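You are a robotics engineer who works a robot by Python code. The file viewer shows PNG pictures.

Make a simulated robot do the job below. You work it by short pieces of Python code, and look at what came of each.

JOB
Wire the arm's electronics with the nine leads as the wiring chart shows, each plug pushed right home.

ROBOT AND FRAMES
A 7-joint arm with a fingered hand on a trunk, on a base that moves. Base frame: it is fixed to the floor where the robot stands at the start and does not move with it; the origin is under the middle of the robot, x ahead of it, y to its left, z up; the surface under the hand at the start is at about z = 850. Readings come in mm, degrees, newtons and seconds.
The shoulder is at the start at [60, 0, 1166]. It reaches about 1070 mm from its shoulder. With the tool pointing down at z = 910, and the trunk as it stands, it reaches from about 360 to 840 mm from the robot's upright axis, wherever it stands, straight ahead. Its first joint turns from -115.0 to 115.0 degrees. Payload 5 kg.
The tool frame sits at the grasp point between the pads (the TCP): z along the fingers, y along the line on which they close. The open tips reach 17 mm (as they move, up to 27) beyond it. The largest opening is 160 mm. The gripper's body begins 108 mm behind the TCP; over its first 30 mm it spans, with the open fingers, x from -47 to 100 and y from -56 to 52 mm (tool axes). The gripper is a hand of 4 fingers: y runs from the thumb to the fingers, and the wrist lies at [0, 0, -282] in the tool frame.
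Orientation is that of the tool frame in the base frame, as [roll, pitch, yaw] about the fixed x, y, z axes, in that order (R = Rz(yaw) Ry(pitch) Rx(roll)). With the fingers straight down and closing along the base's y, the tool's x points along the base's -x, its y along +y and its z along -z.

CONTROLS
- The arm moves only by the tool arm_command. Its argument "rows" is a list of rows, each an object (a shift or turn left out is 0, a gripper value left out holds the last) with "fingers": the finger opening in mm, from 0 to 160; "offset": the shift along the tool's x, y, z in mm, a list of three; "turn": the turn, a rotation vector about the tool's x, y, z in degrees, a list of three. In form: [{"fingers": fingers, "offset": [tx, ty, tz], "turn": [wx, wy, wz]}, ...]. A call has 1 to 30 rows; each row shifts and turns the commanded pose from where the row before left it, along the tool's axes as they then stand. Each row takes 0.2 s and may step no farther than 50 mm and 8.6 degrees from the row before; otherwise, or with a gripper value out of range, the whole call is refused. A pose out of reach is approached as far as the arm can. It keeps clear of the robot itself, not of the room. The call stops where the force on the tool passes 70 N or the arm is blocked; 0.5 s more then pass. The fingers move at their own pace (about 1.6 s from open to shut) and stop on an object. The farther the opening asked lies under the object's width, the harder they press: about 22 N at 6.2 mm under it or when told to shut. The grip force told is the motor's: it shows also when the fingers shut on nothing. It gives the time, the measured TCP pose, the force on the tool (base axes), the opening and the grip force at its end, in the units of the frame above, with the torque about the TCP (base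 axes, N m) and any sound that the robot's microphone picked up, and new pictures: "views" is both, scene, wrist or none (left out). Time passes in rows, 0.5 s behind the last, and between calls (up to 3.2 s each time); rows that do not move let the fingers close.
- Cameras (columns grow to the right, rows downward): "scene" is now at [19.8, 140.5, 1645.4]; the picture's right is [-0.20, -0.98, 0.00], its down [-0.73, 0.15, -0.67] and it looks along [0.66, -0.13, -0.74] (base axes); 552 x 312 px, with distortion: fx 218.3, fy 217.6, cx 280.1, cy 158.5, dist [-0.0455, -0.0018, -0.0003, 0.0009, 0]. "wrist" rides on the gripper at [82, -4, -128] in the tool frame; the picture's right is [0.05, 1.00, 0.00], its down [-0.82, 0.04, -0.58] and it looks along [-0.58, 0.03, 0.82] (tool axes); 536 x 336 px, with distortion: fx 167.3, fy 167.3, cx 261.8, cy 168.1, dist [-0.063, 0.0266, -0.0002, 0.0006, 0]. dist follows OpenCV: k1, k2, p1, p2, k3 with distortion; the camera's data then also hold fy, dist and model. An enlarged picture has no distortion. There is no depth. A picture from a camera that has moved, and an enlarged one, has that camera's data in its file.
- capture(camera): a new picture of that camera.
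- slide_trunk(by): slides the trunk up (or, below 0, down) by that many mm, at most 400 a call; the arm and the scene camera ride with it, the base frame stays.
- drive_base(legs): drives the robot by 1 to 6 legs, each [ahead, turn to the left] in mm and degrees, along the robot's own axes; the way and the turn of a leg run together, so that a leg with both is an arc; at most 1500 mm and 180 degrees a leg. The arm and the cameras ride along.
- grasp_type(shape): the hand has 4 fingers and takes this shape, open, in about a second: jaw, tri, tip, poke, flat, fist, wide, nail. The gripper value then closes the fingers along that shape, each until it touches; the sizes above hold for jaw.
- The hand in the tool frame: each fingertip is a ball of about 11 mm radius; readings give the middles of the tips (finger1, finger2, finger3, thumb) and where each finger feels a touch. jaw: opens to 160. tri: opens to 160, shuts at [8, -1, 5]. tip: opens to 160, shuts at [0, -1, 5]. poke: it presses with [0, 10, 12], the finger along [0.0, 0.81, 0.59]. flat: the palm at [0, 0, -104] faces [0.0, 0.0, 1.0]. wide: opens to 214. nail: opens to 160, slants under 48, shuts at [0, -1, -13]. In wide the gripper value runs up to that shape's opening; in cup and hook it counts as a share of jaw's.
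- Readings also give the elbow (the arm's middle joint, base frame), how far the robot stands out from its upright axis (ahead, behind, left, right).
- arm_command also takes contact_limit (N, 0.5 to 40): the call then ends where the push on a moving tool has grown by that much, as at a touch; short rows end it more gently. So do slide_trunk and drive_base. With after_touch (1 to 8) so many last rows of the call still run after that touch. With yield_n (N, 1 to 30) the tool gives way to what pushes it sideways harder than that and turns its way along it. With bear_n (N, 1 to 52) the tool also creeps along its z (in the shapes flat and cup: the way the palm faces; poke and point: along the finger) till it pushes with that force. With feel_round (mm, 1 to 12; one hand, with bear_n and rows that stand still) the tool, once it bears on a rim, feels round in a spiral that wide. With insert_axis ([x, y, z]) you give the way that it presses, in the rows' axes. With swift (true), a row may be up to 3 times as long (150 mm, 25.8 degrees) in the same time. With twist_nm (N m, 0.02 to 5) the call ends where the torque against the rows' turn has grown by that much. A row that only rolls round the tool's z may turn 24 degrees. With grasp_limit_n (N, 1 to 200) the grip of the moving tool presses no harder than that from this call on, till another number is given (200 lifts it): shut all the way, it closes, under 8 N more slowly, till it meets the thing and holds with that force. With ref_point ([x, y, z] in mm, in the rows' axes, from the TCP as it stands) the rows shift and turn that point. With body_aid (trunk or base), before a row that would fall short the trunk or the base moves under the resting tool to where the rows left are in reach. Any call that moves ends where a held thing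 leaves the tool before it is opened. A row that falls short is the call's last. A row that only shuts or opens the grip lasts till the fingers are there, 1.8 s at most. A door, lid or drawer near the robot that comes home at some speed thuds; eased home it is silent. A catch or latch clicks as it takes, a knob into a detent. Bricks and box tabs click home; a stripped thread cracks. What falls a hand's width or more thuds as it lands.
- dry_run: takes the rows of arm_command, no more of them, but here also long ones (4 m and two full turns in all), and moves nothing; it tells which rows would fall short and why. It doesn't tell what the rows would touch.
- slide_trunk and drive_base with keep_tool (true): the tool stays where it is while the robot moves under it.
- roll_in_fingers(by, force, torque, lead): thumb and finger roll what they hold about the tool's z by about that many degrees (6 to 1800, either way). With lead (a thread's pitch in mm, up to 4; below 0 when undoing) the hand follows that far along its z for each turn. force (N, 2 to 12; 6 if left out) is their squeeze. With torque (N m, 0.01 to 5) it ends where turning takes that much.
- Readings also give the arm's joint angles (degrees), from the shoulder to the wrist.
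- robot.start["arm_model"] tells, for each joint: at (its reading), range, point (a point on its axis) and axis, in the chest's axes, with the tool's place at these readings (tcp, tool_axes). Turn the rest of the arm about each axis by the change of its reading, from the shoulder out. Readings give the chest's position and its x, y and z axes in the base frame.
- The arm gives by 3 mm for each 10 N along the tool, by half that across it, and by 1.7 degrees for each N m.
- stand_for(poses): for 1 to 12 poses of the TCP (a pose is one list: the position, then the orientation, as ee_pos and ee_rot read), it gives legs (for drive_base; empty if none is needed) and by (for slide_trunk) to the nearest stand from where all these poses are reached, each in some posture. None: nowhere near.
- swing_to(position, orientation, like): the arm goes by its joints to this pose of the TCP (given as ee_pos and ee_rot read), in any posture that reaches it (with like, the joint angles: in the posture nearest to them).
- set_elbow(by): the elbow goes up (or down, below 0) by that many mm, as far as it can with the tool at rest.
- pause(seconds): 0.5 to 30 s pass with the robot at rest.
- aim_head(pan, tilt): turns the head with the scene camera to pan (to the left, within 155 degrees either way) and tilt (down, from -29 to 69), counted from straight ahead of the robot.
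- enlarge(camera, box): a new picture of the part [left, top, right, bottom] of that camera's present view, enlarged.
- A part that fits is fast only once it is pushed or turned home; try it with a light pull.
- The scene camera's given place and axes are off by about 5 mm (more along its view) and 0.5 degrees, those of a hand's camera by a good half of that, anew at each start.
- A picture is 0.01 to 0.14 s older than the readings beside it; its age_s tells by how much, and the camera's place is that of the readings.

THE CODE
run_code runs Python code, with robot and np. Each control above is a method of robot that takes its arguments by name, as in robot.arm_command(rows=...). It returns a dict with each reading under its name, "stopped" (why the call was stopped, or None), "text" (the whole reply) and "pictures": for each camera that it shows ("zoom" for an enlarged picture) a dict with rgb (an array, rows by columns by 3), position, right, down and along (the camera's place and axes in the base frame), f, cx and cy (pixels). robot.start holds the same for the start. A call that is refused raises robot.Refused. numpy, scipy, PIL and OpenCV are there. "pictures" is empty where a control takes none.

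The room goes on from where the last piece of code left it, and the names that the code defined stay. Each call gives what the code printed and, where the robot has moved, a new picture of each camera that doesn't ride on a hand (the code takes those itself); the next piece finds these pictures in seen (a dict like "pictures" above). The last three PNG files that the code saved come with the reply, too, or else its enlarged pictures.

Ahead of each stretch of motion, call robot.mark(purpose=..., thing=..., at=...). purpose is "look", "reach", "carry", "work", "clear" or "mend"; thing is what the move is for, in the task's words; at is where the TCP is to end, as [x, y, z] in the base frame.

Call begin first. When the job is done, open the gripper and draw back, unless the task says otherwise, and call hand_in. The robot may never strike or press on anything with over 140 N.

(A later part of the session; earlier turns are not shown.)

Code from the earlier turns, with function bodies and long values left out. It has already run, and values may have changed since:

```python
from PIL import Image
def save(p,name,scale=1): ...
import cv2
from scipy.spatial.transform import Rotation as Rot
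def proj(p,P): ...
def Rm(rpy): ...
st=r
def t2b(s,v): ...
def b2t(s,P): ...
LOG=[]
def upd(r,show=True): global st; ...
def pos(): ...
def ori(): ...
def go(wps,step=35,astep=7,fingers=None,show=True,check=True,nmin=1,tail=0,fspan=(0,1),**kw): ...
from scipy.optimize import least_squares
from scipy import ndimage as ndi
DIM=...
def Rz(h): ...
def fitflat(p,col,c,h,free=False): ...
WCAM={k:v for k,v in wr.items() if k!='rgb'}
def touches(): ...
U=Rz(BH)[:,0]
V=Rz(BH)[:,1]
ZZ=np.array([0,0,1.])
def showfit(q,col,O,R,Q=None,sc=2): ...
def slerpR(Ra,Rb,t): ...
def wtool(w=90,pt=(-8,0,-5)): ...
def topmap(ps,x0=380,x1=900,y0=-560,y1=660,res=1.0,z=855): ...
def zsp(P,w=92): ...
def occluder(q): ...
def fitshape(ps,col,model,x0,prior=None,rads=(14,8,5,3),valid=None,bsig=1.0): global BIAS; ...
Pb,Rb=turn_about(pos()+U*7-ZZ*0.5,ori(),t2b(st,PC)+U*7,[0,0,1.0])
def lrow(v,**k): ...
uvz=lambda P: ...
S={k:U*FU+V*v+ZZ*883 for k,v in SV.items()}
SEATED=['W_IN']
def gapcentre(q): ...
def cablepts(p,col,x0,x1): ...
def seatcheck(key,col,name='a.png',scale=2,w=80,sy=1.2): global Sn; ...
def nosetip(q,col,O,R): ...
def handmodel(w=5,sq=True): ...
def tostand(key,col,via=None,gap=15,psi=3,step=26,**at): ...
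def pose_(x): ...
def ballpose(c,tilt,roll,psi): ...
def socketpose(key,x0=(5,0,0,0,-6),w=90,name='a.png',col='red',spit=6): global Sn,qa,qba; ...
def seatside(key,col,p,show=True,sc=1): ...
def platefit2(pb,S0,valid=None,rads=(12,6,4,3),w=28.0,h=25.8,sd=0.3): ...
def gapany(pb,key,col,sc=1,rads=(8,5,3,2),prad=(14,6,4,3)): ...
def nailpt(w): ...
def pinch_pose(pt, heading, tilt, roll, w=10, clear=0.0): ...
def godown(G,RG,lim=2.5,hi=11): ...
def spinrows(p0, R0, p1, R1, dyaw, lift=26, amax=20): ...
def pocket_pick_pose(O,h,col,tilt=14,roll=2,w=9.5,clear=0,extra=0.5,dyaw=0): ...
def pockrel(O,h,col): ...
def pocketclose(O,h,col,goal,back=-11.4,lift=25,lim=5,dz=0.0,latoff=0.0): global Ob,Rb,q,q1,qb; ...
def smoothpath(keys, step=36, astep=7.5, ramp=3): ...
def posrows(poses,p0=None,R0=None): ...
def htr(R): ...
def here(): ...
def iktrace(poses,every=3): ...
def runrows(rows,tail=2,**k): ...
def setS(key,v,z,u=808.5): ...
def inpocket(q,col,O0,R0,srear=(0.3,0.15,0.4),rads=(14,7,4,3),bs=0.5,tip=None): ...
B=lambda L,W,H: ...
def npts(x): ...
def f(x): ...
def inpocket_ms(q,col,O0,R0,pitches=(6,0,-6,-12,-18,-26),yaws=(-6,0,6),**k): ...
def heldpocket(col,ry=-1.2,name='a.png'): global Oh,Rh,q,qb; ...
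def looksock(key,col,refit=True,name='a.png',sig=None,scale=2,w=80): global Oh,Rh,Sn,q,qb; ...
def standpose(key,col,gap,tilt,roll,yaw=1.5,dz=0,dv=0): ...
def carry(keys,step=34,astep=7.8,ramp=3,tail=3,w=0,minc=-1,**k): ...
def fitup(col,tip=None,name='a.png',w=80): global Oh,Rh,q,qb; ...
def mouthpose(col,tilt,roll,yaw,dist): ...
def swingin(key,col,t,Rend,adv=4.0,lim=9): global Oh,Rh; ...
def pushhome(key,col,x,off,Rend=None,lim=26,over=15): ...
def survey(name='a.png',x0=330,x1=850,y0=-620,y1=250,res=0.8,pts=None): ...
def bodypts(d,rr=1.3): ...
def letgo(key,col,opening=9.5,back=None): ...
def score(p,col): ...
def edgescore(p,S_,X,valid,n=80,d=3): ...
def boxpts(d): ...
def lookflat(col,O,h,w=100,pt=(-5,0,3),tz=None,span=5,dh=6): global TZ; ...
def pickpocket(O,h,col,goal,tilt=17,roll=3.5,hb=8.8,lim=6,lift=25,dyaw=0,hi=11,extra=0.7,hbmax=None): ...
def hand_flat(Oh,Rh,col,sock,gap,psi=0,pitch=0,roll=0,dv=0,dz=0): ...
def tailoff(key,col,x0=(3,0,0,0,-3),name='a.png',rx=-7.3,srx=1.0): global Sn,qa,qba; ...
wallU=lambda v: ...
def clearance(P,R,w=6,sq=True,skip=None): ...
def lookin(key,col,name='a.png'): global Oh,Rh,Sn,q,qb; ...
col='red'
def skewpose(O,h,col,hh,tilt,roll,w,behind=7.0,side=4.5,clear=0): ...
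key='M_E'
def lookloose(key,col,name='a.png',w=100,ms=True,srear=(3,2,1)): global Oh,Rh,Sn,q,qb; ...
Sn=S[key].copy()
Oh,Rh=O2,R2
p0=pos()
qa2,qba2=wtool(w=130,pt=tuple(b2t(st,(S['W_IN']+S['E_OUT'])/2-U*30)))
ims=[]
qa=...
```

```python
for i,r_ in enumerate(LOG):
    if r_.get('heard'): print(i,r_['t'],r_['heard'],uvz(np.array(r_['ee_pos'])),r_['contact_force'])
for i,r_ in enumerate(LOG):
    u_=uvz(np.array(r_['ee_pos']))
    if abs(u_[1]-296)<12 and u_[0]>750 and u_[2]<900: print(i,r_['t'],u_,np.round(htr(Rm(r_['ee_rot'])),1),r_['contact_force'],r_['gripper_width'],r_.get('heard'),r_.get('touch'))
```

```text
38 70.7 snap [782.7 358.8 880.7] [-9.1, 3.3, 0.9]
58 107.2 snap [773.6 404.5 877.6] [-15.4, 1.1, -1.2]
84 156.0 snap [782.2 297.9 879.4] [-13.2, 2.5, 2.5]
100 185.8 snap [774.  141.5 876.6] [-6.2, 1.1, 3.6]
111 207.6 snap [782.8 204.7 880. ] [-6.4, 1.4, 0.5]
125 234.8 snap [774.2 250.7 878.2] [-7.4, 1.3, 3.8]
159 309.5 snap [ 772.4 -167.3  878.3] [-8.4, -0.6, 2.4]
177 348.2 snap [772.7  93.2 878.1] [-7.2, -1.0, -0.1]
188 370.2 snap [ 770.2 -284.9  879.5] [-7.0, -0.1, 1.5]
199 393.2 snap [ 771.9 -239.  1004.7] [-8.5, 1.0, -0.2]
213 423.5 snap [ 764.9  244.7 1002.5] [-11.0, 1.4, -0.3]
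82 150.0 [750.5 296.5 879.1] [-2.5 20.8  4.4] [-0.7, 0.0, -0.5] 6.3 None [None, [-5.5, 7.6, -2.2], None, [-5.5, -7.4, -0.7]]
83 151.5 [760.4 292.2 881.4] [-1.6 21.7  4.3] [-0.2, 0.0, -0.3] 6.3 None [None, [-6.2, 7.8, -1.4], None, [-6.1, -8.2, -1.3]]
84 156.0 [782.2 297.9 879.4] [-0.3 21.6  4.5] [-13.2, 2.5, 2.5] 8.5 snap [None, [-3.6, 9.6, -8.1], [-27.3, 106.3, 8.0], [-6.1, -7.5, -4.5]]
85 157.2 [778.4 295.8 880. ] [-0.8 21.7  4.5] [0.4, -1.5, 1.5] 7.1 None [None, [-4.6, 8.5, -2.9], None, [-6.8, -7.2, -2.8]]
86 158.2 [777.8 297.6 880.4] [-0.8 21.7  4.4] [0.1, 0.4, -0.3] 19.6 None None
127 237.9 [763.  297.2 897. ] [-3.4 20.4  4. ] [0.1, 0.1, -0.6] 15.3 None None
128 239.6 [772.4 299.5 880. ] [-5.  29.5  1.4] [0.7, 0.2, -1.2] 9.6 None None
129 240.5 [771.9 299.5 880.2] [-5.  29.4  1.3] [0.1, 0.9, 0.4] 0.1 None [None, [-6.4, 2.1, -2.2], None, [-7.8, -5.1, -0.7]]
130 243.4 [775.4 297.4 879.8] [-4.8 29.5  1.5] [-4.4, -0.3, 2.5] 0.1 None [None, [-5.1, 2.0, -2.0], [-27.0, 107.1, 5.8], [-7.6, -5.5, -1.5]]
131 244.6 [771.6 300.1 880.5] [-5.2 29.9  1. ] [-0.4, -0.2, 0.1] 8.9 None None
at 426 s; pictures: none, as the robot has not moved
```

```python
p=zsp([535,80,855],w=60);save(p,'a.png',2)
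p2=zsp([640,240,855],w=70);save(p2,'b.png',2)
Oa,ha,_,e=fitflat(p,'white',(500,50),-135);print(Oa,ha,e)
Ob_,hb_,_,e=fitflat(p,'white',(516,40),-135);print(Ob_,hb_,e)
im,tp=topmap([p],x0=460,x1=620,y0=-20,y1=180,res=0.2,z=852);
for x in range(460,621,20):
    for y in range(-20,181,20): cv2.drawMarker(im,tp([x,y]),(0,0,255),cv2.MARKER_CROSS,5)
Image.fromarray(im).save('c.png')
```

```text
[490.58  39.59 853.95] -134.37018349446205 0.10692624287489672
[505.81  28.44 853.95] -133.01423091963176 0.5667502912801297
at 426 s; pictures: a.png, b.png, c.png
```

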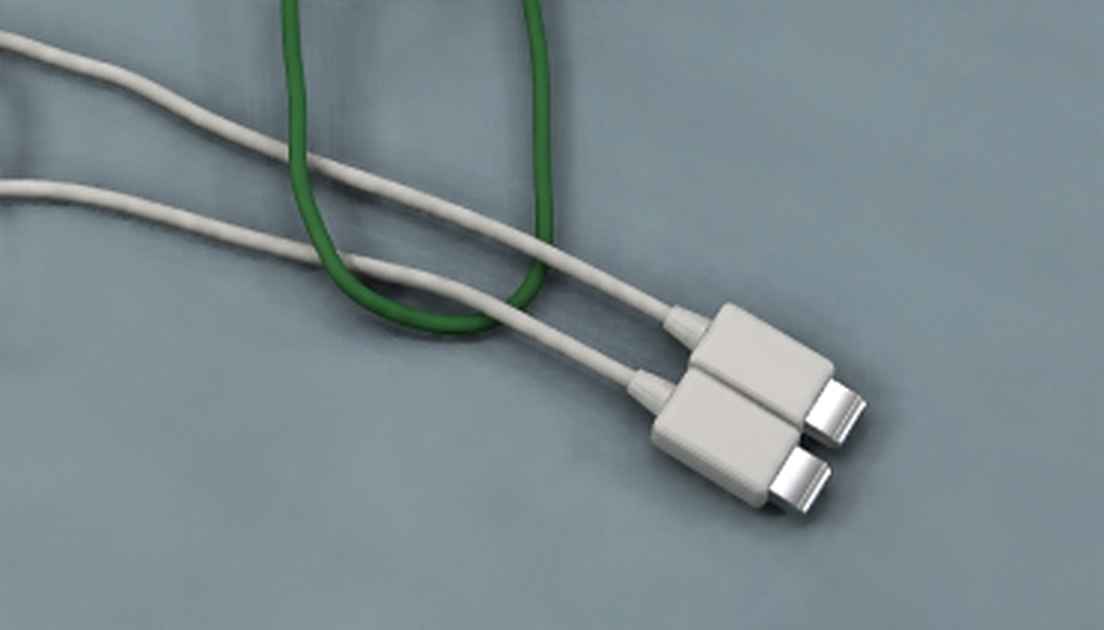

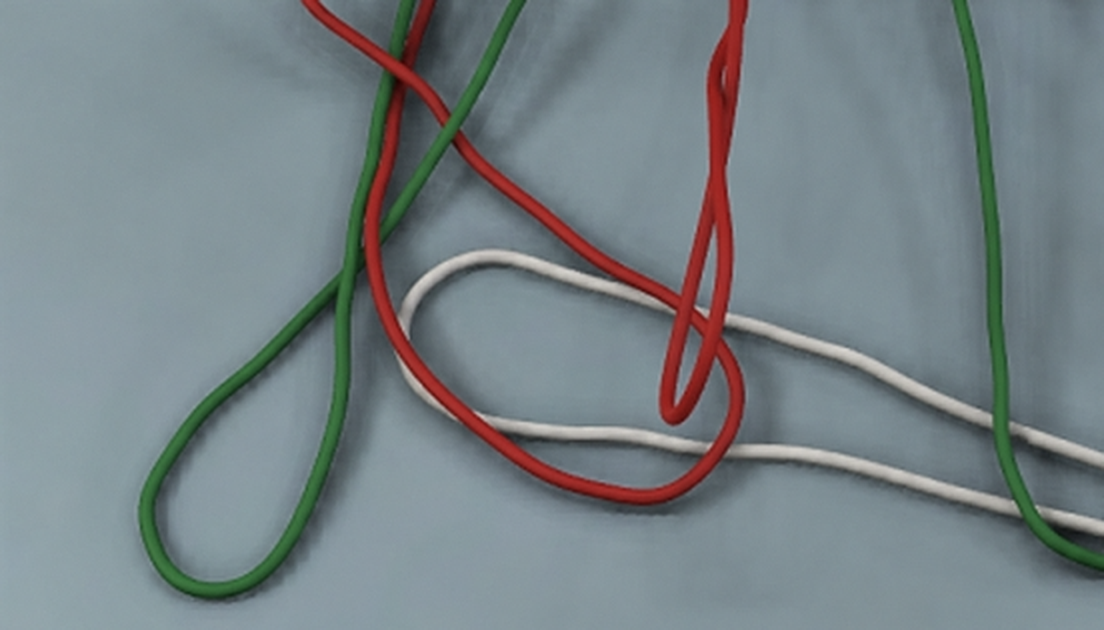

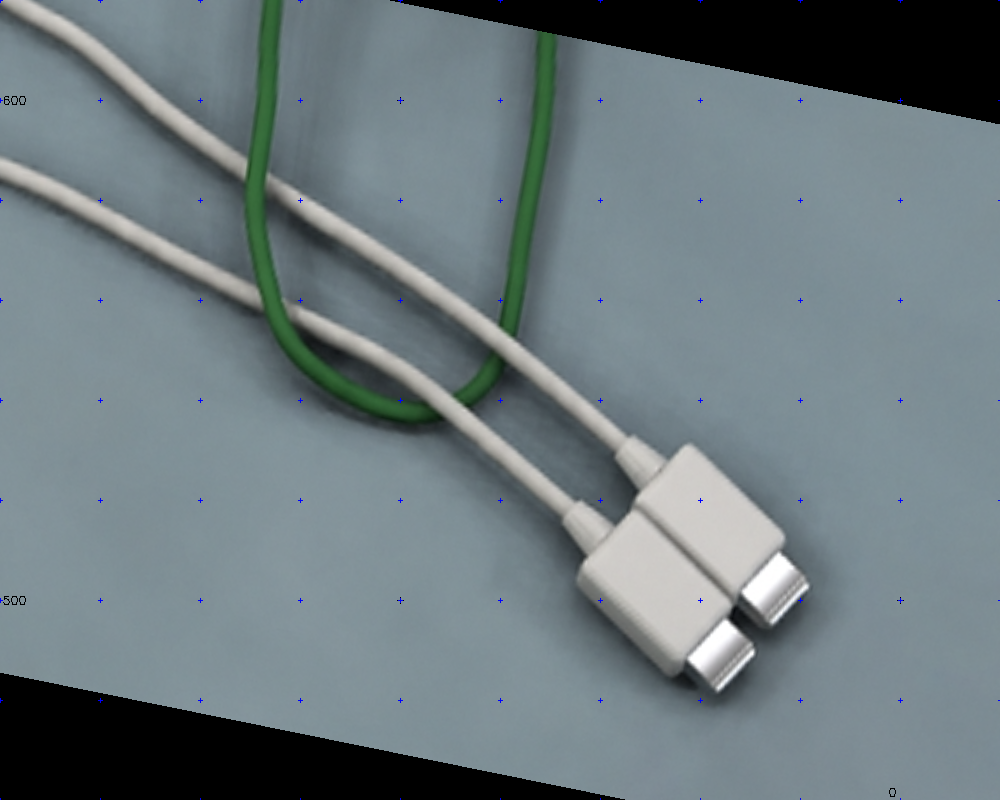

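```python
col='white';O=Oa+[-3,-5,0];h=ha
pt=O-Rz(h)[:,0]*(27.7+21)+Rz(h)[:,1]*(-0.6)
G,RG=pinch_pose(pt,-132,4,7,w=8,clear=0);Gh=G+[0,0,17];print(G,clearance(G,RG,w=8,sq=False))
p0=pos();h0,t0,r0=htr(ori())
robot.mark(purpose='reach',thing='white lead for VISION UNIT DATA',at=[float(v) for v in G])
keys=[(p0-U*8+ZZ*26,h0,t0,r0),(np.array([690,135,1038.]),-22,5,3),(np.array([570,80,990.]),-90,4,5),(Gh+[0,0,40],-128,4,7),(Gh,-132,4,7)]
def check(poses,w=10,sq=False,skip=None):
    worst={}
    for p_,R_ in poses:
        for k_,v in clearance(p_,R_,w=w,sq=sq,skip=skip).items(): worst[k_]=min(v,worst.get(k_,99))
    rows=posrows(poses);sub=poses if len(poses)<=30 else poses[1::2]+poses[-1:]
    d=robot.dry_run(rows=posrows(sub)[:30])['text'].split('\n')[0];print(len(rows),d,worst);return rows,('every row' in d and min([9]+list(worst.values()))>-1)
poses=smoothpath([here()]+keys,step=34,astep=8);iktrace(poses,every=4)
rows,ok=check(poses,skip='M_E')
if ok:
    r=runrows(rows,tail=2)
    O,h,im=lookflat(col,O,h,w=110,pt=(-15,0,15),span=5);Image.fromarray(im).resize((1072,672)).save('b.png')
```

```text
[522.23  67.65 850.15] {'fin:tab': 3.7, 'thumb:tab': -0.4}
0 [ 780.  159. 1009.] [ 30.  59.  74.  90. -87.  84. -59.] 0.0
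4 [ 697.  135. 1032.] [ 41.  52.  81. 106. -83.  83. -32.] 0.0
8 [ 633.  109. 1015.] [ 49.  49.  85. 119. -83.  78.   6.] 0.0
12 [581.  86. 987.] [ 53.  46.  85. 129. -83.  74.  43.] 0.0
16 [537.  72. 933.] [ 51.  46.  79. 136. -88.  69.  83.] 0.0
20 [522.  68. 867.] [ 43.  52.  67. 138. -97.  65. 108.] 0.0
21 every row is in reach {}
| t=431.2 ee_pos=[521.0, 67.9, 865.5] ee_rot=[173.0, 4.0, 47.5] contact_force=[0.1, -0.9, 0.1] moment=[0.0, -0.01, 0.01] gripper_width=10.1 finger_force=0.1 fingertips=[[30.0, 123.2, -12.4], [-0.2, 16.1, -11.8], [-30.7, 122.0, -12.2], [0.4, -17.8, -14.5]] joint angles=[43.0, 52.9, 67.5, 137.7, -98.7, 66.4, 108.7]
    {'mean force': [-0.49, 0.21, -0.3], "joints allow a turn about the tool's z of": [100.0, -280.0]}
plug [488.88  38.08 853.95] -133.8 e 0.2 bias 0.8 73 back,lat,nailh [-19.4   0.3  14.1]
at 431 s; pictures: scene, b.png
```

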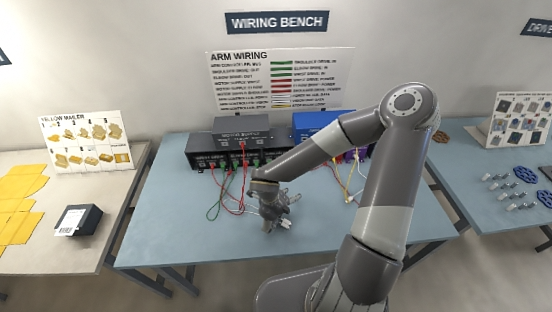

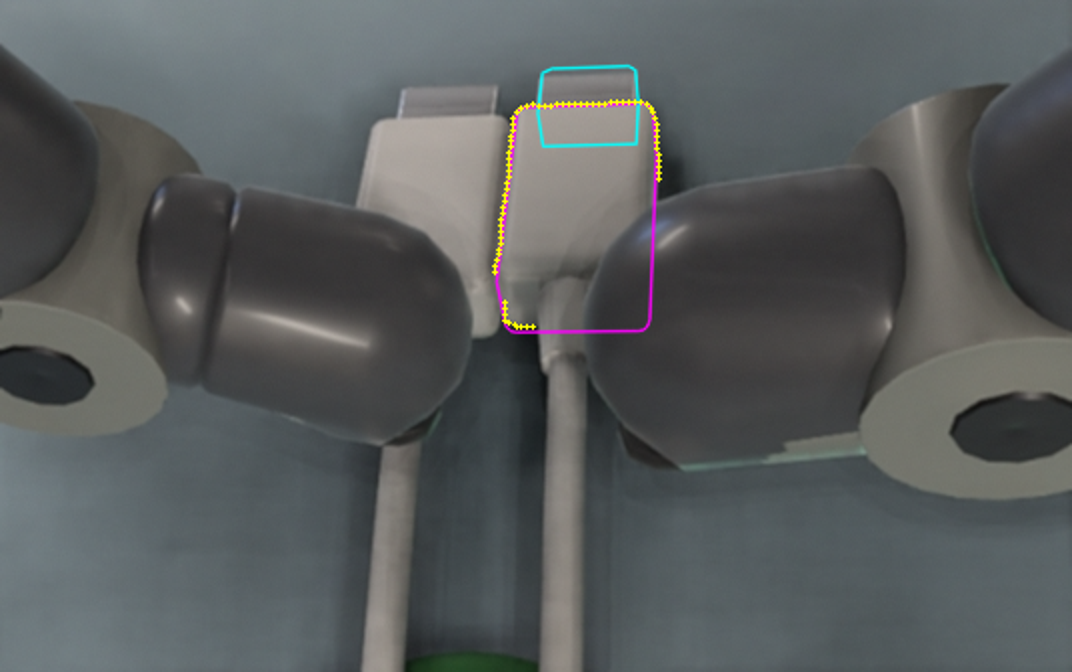

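```python
pt=O-Rz(h)[:,0]*(27.7+23)+Rz(h)[:,1]*(-0.3)
G,RG=pinch_pose(pt,-133,4,7,w=10,clear=1.3)
r=go([(G+[0,0,9],RG),(G,RG)],step=3,contact_limit=3,check=False,tail=1)
q,qb=wtool(w=110,pt=(-10,0,0));save(q,'b.png',2)
```

```text
| t=433.0 ee_pos=[523.9, 71.1, 852.6] ee_rot=[172.9, 4.1, 46.3] contact_force=[0.5, 1.1, 0.8] moment=[0.01, -0.04, -0.01] gripper_width=10.5 finger_force=0.0 fingertips=[[30.0, 123.2, -12.4], [0.2, 14.7, -12.1], [-30.7, 122.0, -12.2], [0.4, -17.8, -14.5]] joint angles=[41.0, 54.4, 65.2, 136.7, -100.4, 66.1, 111.2]
    {"joints allow a turn about the tool's z of": [60.0, -280.0]}
at 433 s; pictures: scene, b.png
```

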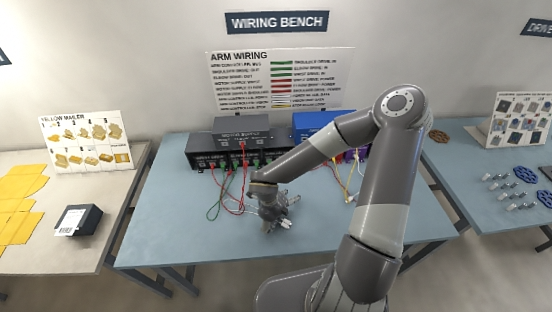

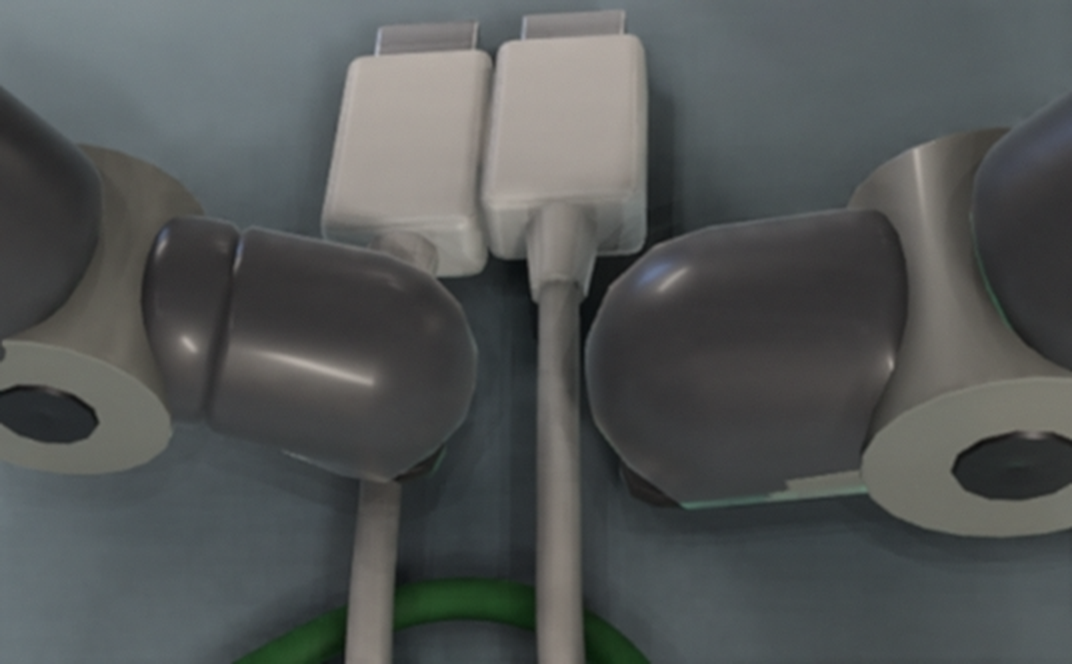

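```python
r=upd(robot.arm_command(rows=[lrow(-ZZ*1.0),dict(fingers=0)],grasp_limit_n=5))
robot.mark(purpose='carry',thing='white plug, clear of its twin',at=[575.,-35.,852.])
r=go([(pos()+ZZ*22,None)],step=8,check=False,tail=1)
q,qb=wtool(w=130,pt=(-20,0,5));save(q,'b.png',2)
```

```text
| t=434.1 ee_pos=[524.1, 71.2, 852.5] ee_rot=[172.8, 3.9, 46.3] contact_force=[1.0, -0.9, 3.9] moment=[0.0, -0.03, 0.01] gripper_width=0.2 finger_force=3.7 fingertips=[[30.3, 122.1, -11.9], [0.4, 9.6, -10.3], [-30.2, 121.4, -11.7], [-0.4, -11.1, -12.8]] joint angles=[40.9, 54.4, 65.2, 136.7, -100.4, 66.0, 111.3]
    {"joints allow a turn about the tool's z of": [60.0, -280.0]}
| t=435.5 ee_pos=[524.3, 71.7, 873.1] ee_rot=[173.0, 4.0, 46.3] contact_force=[-0.8, -0.4, -0.8] moment=[-0.02, 0.02, 0.01] gripper_width=0.2 finger_force=4.8 fingertips=[[29.9, 110.3, -2.4], [0.1, 8.9, -11.1], [-30.4, 108.6, -1.5], [-0.4, -11.1, -12.8]] joint angles=[43.3, 52.6, 68.8, 137.3, -97.4, 67.4, 108.7]
    {"joints allow a turn about the tool's z of": [60.0, -280.0]}
at 435 s; pictures: scene, b.png
```

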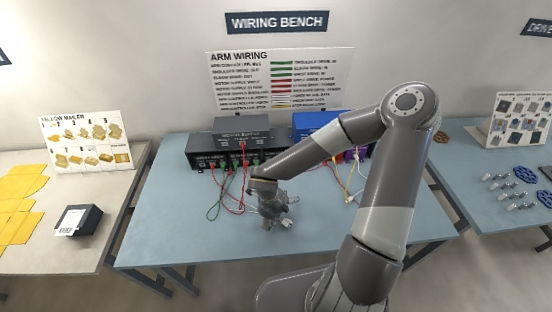

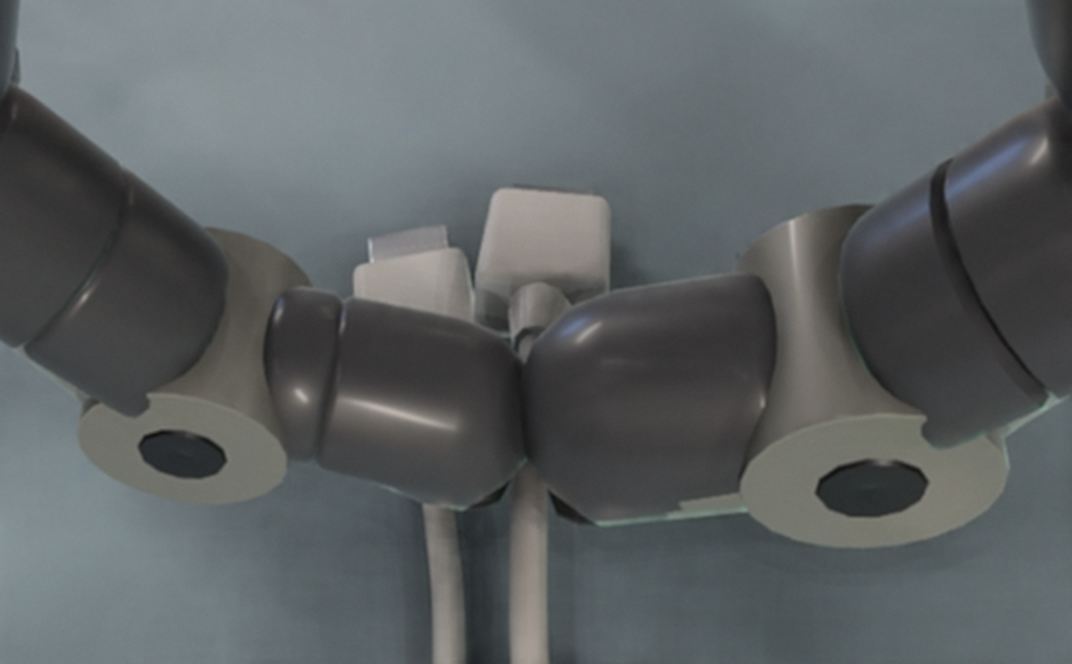

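```python
G,RG=pinch_pose(np.array([572,-42.]),-80,4,7,w=2,clear=1.2)
p0=pos()
keys=[(p0+np.array([2,-12,16]),-125,6,7),(G+np.array([-8,25,36]),-88,6,7),(G+np.array([-1,5,10]),-80,4,7)]
r=carry(keys,step=24,astep=7,tail=0)
r=go([(G,RG)],step=3,contact_limit=3,check=False)
r=upd(robot.arm_command(rows=[dict(fingers=9.5),dict()]))
O=t2b(st,[-51,-1,-2]);O[2]=854;h=-80
q,qb=wtool(w=130,pt=(-20,0,0));save(q,'b.png',2)
```

```text
11 every row is in reach {}
| t=438.0 ee_pos=[575.7, -38.0, 863.3] ee_rot=[172.8, 3.9, 99.3] contact_force=[0.5, -0.1, -0.2] moment=[0.0, 0.01, -0.03] gripper_width=0.2 finger_force=4.8 fingertips=[[29.9, 110.3, -2.4], [0.1, 8.9, -11.1], [-30.4, 108.6, -1.5], [-0.4, -11.1, -12.8]] joint angles=[61.6, 51.1, 64.8, 135.6, -99.2, 53.5, 42.7]
    {"joints allow a turn about the tool's z of": [170.0, -210.0]}
| t=439.7 ee_pos=[573.9, -39.6, 851.4] ee_rot=[172.8, 3.9, 99.8] contact_force=[0.2, 0.4, 1.2] moment=[-0.02, 0.03, 0.01] gripper_width=0.2 finger_force=5.2 fingertips=[[29.9, 110.3, -2.4], [0.1, 8.9, -11.1], [-30.4, 108.6, -1.5], [-0.4, -11.1, -12.8]] joint angles=[61.0, 52.0, 62.8, 135.7, -101.4, 52.6, 43.7]
    {'touch': [None, None, None, [1.1, -12.7, -1.3]], "joints allow a turn about the tool's z of": [170.0, -210.0]}
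| t=441.0 ee_pos=[574.5, -41.8, 850.6] ee_rot=[172.8, 3.9, 99.8] contact_force=[-0.6, 0.2, -0.5] moment=[0.02, 0.0, 0.01] gripper_width=9.0 finger_force=0.1 fingertips=[[29.9, 123.2, -14.1], [0.2, 14.9, -11.3], [-29.2, 121.7, -13.1], [-0.2, -16.2, -14.7]] joint angles=[61.0, 52.0, 62.8, 135.7, -101.5, 52.6, 43.8]
    {'mean force': [0.11, 0.21, 0.4], "joints allow a turn about the tool's z of": [170.0, -210.0]}
at 441 s; pictures: scene, b.png
```

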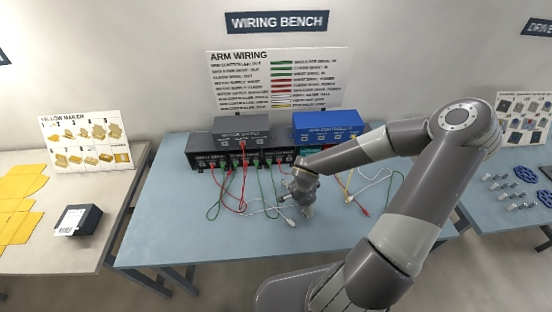

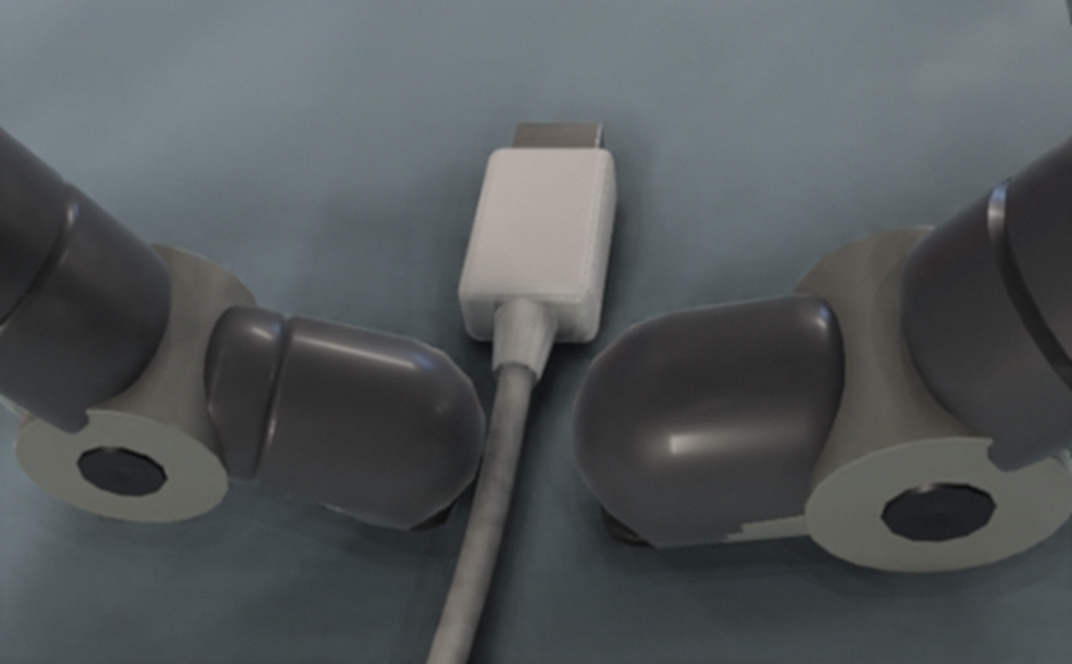

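```python
O,h,im=lookflat(col,O,h,w=110,pt=(-20,0,0),tz=lambda qb:850.0,span=6,dh=9);Image.fromarray(im).resize((1072,672)).save('a.png')
print(pockrel(O,h,col))
G,RG=pocket_pick_pose(O,h,col,tilt=10,roll=6.5,w=9,extra=0.7);print(G,pos(),clearance(G,RG,w=9,sq=False))
for i in range(183,190): print({k:LOG[i][k] for k in ('t','ee_pos','ee_rot','gripper_width','finger_force','contact_force')},LOG[i].get('touch'))
```

```text
plug [580.08 -88.72 854.65] -84.7 e 0.23 bias 0.8 101 back,lat,nailh [-21.2  -4.2  -1. ]
[-21.2  -4.2   8.9]
[578.82 -52.34 850.92] [573.8  -40.94 850.42] {'fin:tab': 4.2, 'thumb:tab': 0.3}
{'t': 357.7, 'ee_pos': [560.8, -351.5, 851.0], 'ee_rot': [173.6, 9.9, -130.9], 'gripper_width': 0.0, 'finger_force': 4.6, 'contact_force': [0.2, 1.4, -0.1]} [None, [-5.7, 1.6, -5.2], None, [-3.4, -5.9, -2.0]]
{'t': 358.8, 'ee_pos': [561.6, -350.7, 875.9], 'ee_rot': [173.6, 9.9, -130.9], 'gripper_width': 0.0, 'finger_force': 3.1, 'contact_force': [0.4, 0.1, -0.1]} [None, [-4.0, 1.2, -4.9], None, [-6.9, -3.3, -1.7]]
{'t': 362.3, 'ee_pos': [708.5, -364.3, 878.2], 'ee_rot': [175.9, 13.4, 172.3], 'gripper_width': 0.0, 'finger_force': 4.7, 'contact_force': [-0.8, -2.0, -0.1]} [None, [-3.8, 2.7, -5.1], [-34.6, 112.7, 8.1], [-6.5, -2.6, -3.2]]
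{'t': 364.3, 'ee_pos': [719.6, -364.9, 879.4], 'ee_rot': [172.4, 11.1, 172.3], 'gripper_width': 0.0, 'finger_force': 3.0, 'contact_force': [-0.2, -0.6, 0.6]} [None, [-4.1, 2.2, -5.7], None, [-7.0, -2.6, -1.3]]
{'t': 366.6, 'ee_pos': [725.2, -364.7, 877.8], 'ee_rot': [172.4, 11.1, 172.3], 'gripper_width': 0.0, 'finger_force': 2.8, 'contact_force': [-1.4, -0.1, -0.6]} [None, [-3.8, 2.2, -4.4], None, [-5.9, -1.8, -1.9]]
{'t': 370.2, 'ee_pos': [734.9, -366.4, 879.5], 'ee_rot': [172.2, 11.1, 174.2], 'gripper_width': 0.0, 'finger_force': 3.9, 'contact_force': [-7.0, -0.1, 1.5]} [None, [-2.0, 1.8, -3.6], None, [-8.1, -5.5, -4.9]]
{'t': 371.0, 'ee_pos': [731.4, -363.0, 879.7], 'ee_rot': [172.2, 11.3, 174.4], 'gripper_width': 0.0, 'finger_force': 3.2, 'contact_force': [2.1, -0.5, 0.6]} [None, [-5.2, 0.8, -3.4], None, [-5.9, -4.3, -3.6]]
at 441 s; pictures: a.png
```

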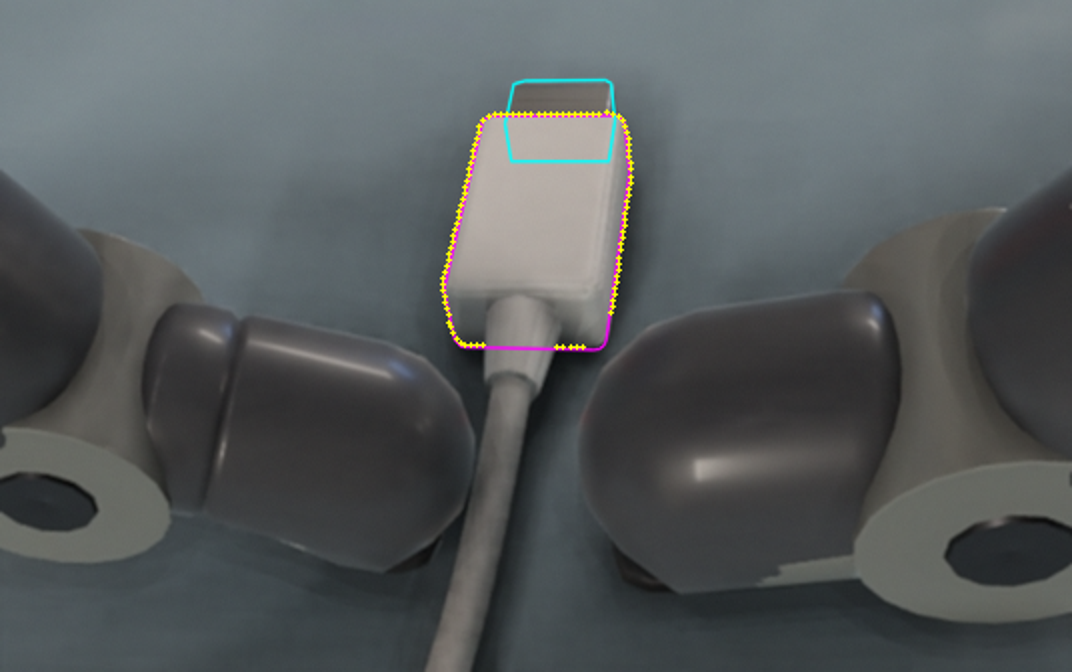

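```python
robot.mark(purpose='reach',thing='white plug for VISION UNIT DATA',at=[float(v) for v in G])
a=Rz(h)[:,0]
r=go([(G-a*7+[0,0,1.5],slerpR(ori(),RG,0.6)),(G+[0,0,0.1],RG)],step=3,astep=2.5,contact_limit=3,check=False)
O,h,im=lookflat(col,O,h,w=100,pt=(-10,0,0),tz=lambda qb:850.0,span=4,dh=6);Image.fromarray(im).resize((1072,672)).save('a.png')
print(pockrel(O,h,col),htr(ori()),t2b(st,nailpt(9)))
```

```text
| t=442.6 ee_pos=[578.5, -52.2, 851.8] ee_rot=[173.6, 9.9, 93.9] contact_force=[0.5, -0.1, -0.2] moment=[0.03, 0.0, -0.05] gripper_width=9.3 finger_force=0.0 fingertips=[[29.9, 123.2, -14.1], [0.2, 14.9, -11.3], [-30.1, 125.9, -15.6], [-0.2, -16.2, -14.7]] joint angles=[55.2, 50.3, 60.1, 134.5, -103.9, 58.1, 51.3]
    {"joints allow a turn about the tool's z of": [160.0, -220.0]}
plug [578.77 -87.25 854.65] -85.3 e 0.1 bias 0.7 60 back,lat,nailh [-10.1  -1.1  -1.5]
[-10.1  -1.1   8.8] (np.float64(-84.94288779240331), np.float64(10.135507634017387), np.float64(6.3133376558834815)) [558.57 -45.16 849.12]
at 443 s; pictures: scene, a.png
```

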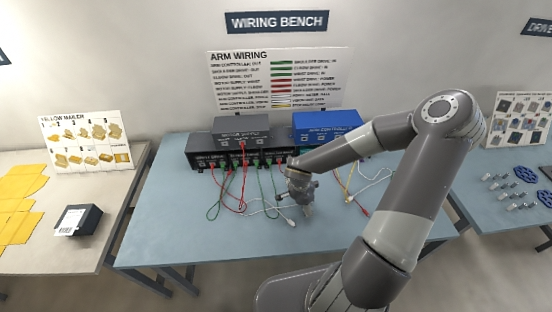

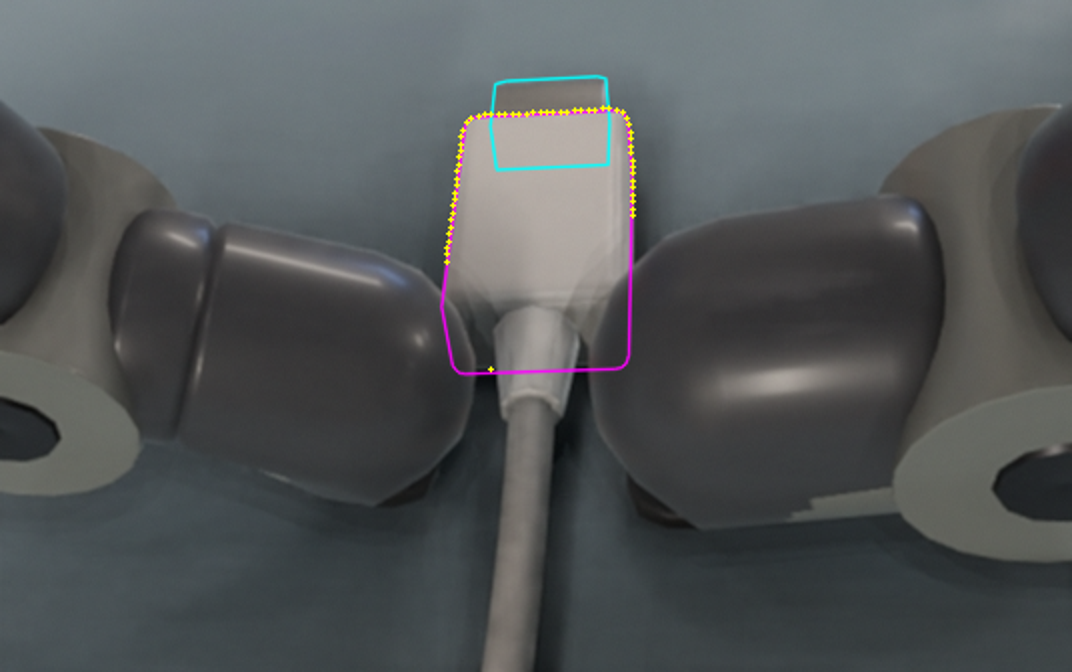

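```python
key='V_DATA'
pocketclose(O,h,col,key,back=-10.5,lift=25,lim=5,dz=-0.6,latoff=-0.4)
ax=ori()@Rh;print('plug roll',np.degrees(np.arcsin(ax[2,1])),'pitch',-np.degrees(np.arcsin(ax[2,0])))
P1,R1=hand_flat(Oh,Rh,col,S[key],16);print(P1,htr(R1),clearance(P1,R1,w=0,sq='now'))
P2,R2=hand_flat(Oh,Rh,col,S[key],-8.8);print(clearance(P2,R2,w=0,sq='now'))
```

```text
| t=443.7 ee_pos=[579.2, -51.2, 850.4] ee_rot=[173.6, 9.9, 94.0] contact_force=[-1.1, 0.0, 1.6] moment=[-0.01, 0.05, 0.02] gripper_width=0.0 finger_force=4.7 fingertips=[[30.6, 122.6, -13.0], [0.1, 9.4, -10.9], [-29.0, 124.5, -14.3], [-0.2, -13.5, -14.0]] joint angles=[55.1, 50.4, 60.0, 134.3, -103.8, 58.1, 51.1]
    {'touch': [None, [-5.5, 1.6, -4.3], None, [-0.6, -7.1, -2.7]], "joints allow a turn about the tool's z of": [160.0, -220.0]}
| t=445.0 ee_pos=[578.1, -53.2, 875.2] ee_rot=[173.6, 9.9, 93.9] contact_force=[0.2, 0.4, -0.3] moment=[-0.01, 0.0, 0.02] gripper_width=0.0 finger_force=3.2 fingertips=[[30.2, 110.2, -3.9], [-0.4, 7.9, -11.8], [-30.5, 110.1, -3.8], [-0.2, -13.5, -14.0]] joint angles=[57.7, 48.0, 63.9, 134.8, -99.9, 59.1, 47.8]
    {'touch': [None, [-3.5, 0.7, -4.9], None, [-3.7, -4.0, -4.5]], "joints allow a turn about the tool's z of": [130.0, -220.0]}
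bench rear [-6.5 -2.3 -2.7] held rear [-6.8 -1.5 -2.5] [  0.2  -0.3  -0.3   2.7 -20.6  -1. ] 0.26 -0.1 45 level tilt -10.5
plug roll 2.3423440679136083 pitch -20.665823282541698
[ 736.79 -133.64  882.4 ] (np.float64(-7.143632235937908), np.float64(-10.605427158714855), np.float64(3.8372679676500456)) {'F-:box': -3.6, 'palm:box': -12.2, 'wrist:box': -17.1}
{'fin:box': 2.1, 'thumb:box': 0.2, 'F-:box': -25.7, 'F-n:box': -6.0, 'palm:box': -37.0, 'wrist:box': -37.8}
at 445 s; pictures: scene, a.png
```

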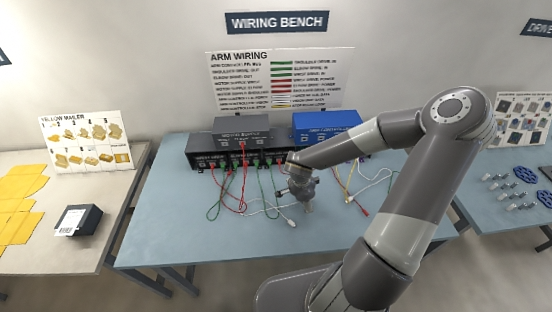

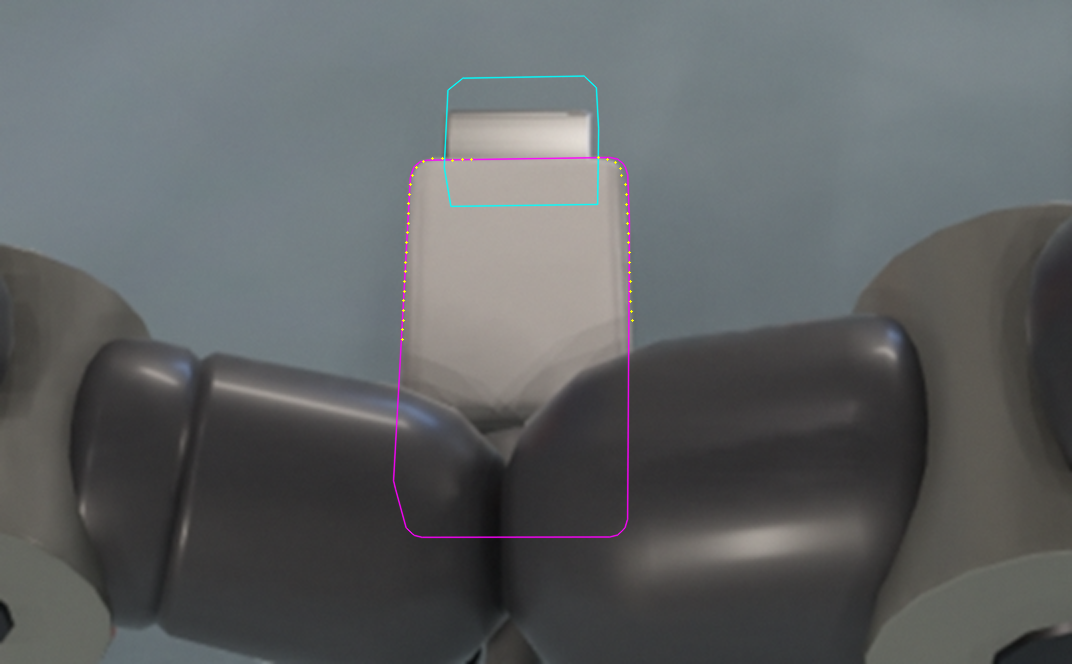

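```python
def fitwhite(q,O0,R0,nose_v=None,rear_v=None,srear=(2,.4,1.0)):
    d=DIM['white'];B=bodypts(d);L=d['L'];r0=O0-R0[:,0]*L
    def pose(x):
        R=R0@Rot.from_euler('xyz',x[3:],degrees=True).as_matrix();return r0+R0@x[:3]+R[:,0]*L,R
    sig=np.array(list(srear)+[4,20,8])
    def prior(x):
        r=list(x/sig*0.7);O,R=pose(x)
        if nose_v is not None: r.append(2*(proj(q,O+R@np.array([d['n']-0.55,0,2.75]))[1]-nose_v))
        if rear_v is not None: r.append(1*(proj(q,O+R@np.array([-L+0.4,0,d['H']/2-0.4]))[1]-rear_v))
        return np.array(r)
    x,Qs,e=fitshape([q],'white',lambda x:B@pose(x)[1].T+pose(x)[0],np.zeros(6),prior=prior,rads=(10,6,4,3),valid=occluder(q),bsig=0.5)
    O,R=pose(x);ax=ori()@R
    print('rear',(O-R[:,0]*L).round(1),'e',round(e,2),'bias',round(BIAS,1),len(Qs[0]),'level tilt',round(np.degrees(np.arcsin(R[2,0])),1),'roll %.1f pitch %.1f'%(np.degrees(np.arcsin(ax[2,1])),-np.degrees(np.arcsin(ax[2,0]))),prior(x)[6:].round(1))
    return O,R,Qs[0]
R0=Rb;O0=np.array([-9.5,-1.6,-3.5])+R0[:,0]*27.7
O2,R2,Q=fitwhite(q,O0,R0,nose_v=55.5,rear_v=210)
Image.fromarray(showfit(q,col,O2,R2,Q,sc=2)).save('a.png');save(q,'b.png',2)
```

```text
rear [-9.2 -1.9 -5.4] e 0.18 bias 0.8 40 level tilt 6.0 roll -1.0 pitch -4.3 [-0.4 -0. ]
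at 445 s; pictures: a.png, b.png
```

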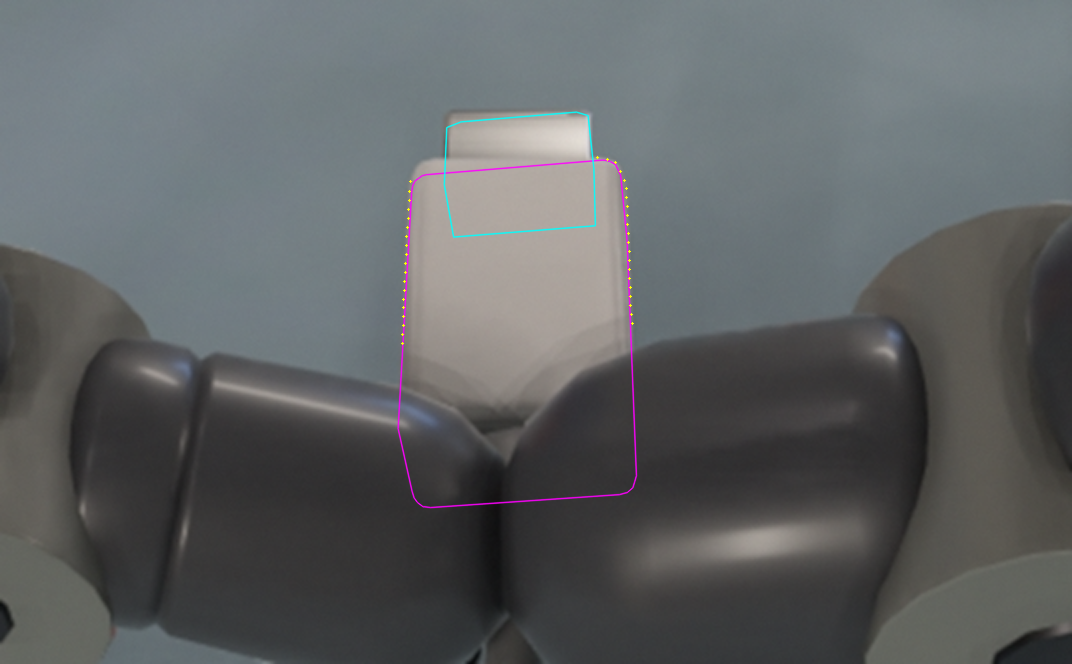

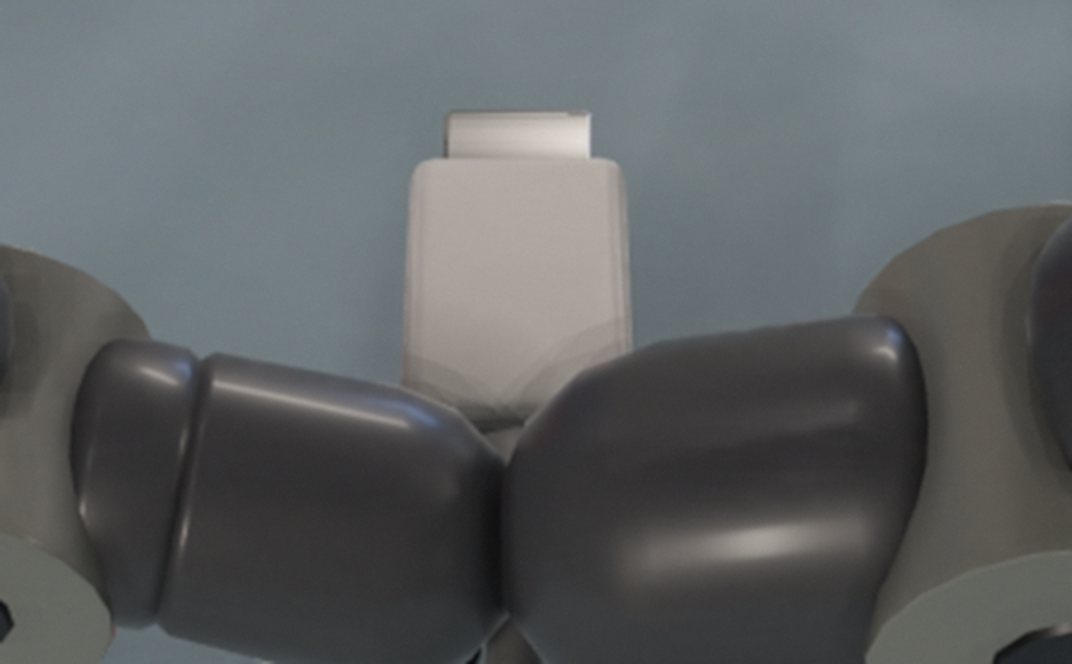

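```python
def fitwhite(q,O0,R0,rear_v=None,srear=(2,.4,1.0),rads=(9,5,3,2),nose=True,name='a.png',sroll=8,pose=None,x0=None,pri=None):
    d=DIM['white'];L=d['L'];Hh=d['H']/2;Wh=d['W']/2;B=bodypts(d);valid=occluder(q)
    if pose is None:
        r0=O0-R0[:,0]*L;x0=np.zeros(6);sig=np.array(list(srear)+[sroll,20,8]);pri=lambda x:x/sig*0.7
        def pose(x):
            R=R0@Rot.from_euler('xyz',x[3:6],degrees=True).as_matrix();return r0+R0@x[:3]+R[:,0]*L,R
    I=cv2.GaussianBlur(np.log(q['rgb'].astype(np.float32)+40),(0,0),0.8)
    ys=np.linspace(-4.5,4.5,13);xs=np.linspace(-19,-2.5,16)
    F=[((-0.35,y,Hh-0.3),(0,1,0)) for y in list(np.linspace(-6.9,-5.9,4))+list(np.linspace(5.9,6.9,4))]
    F+=[((-0.35,y,Hh-0.3),(0,1,0)) for y in np.linspace(-5,5,9)]
    if nose: F+=[((d['n']-0.55,y,2.75),(0,1,0)) for y in ys]+[((x,s*5.7,2.0),(1,0,0)) for x in np.linspace(3.5,7,5) for s in(-1,1)]
    F+=[((x,s*(Wh-0.05),Hh-1.2),(1,0,0)) for x in xs for s in (-1,1)]
    X=np.array([f_[0] for f_ in F],float);T=np.array([f_[1] for f_ in F],float);x=np.array(x0,float)
    for rad in rads:
        O,R=pose(x);P=proj(q,O+X@R.T);D=proj(q,O+(X+T*.3)@R.T)-P;N=np.c_[D[:,1],-D[:,0]];N/=np.linalg.norm(N,axis=1)[:,None]
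        s=np.arange(-rad-1,rad+1.01,0.25);pts=P[:,None]+N[:,None]*s[None,:,None]
        prof=np.stack([ndi.map_coordinates(I[...,c],[pts[...,1],pts[...,0]],order=1,mode='nearest') for c in range(3)],-1)
        g=np.linalg.norm(prof[:,8:]-prof[:,:-8],axis=2);ss=s[4:-4];k=(g*np.exp(-0.5*(ss/(rad*1.2))**2)).argmax(1)
        Q=P+N*ss[k][:,None];ok=(g[np.arange(len(P)),k]>0.07)&valid(q,Q,0)
        def f(x):
            O,R=pose(x);r=((proj(q,O+X[ok]@R.T)-Q[ok])*N[ok]).sum(1);ex=list(pri(x))
            if rear_v is not None: ex.append(proj(q,O+R@np.array([-L+0.4,0,Hh-0.4]))[1]-rear_v)
            return np.r_[r,ex]
        s_=least_squares(f,x,loss='soft_l1',f_scale=0.6);x=s_.x
    O,R=pose(x);ax=ori()@R
    print('rear',(O-R[:,0]*L).round(1),'e',round(float(np.median(np.abs(s_.fun))),2),int(ok.sum()),'level tilt',round(np.degrees(np.arcsin(R[2,0])),1),'roll %.1f pitch %.1f'%(np.degrees(np.arcsin(ax[2,1])),-np.degrees(np.arcsin(ax[2,0]))))
    im=showfit(q,'white',O,R,Q[ok],sc=2)
    if name: Image.fromarray(im).save(name)
    return O,R,im,x
R0=R2@Rot.from_euler('xy',[4,-2],degrees=True).as_matrix();O0=np.array([-9.3,-1.8,-5.3])+R0[:,0]*27.7
O3,R3,im,x=fitwhite(q,O0,R0,rear_v=210)
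O4,R4,im,x=fitwhite(q,O0,R0,rear_v=None,name=None)
print(WCAM['position'] if 'position' in WCAM else WCAM)
```

```text
rear [-7.8 -1.7 -9.9] e 0.25 69 level tilt 11.0 roll 4.7 pitch 0.6
rear [ -8.   -1.7 -10.1] e 0.24 69 level tilt 11.5 roll 4.6 pitch 1.2
[  81.01   -4.94 -128.99]
at 445 s; pictures: a.png
```

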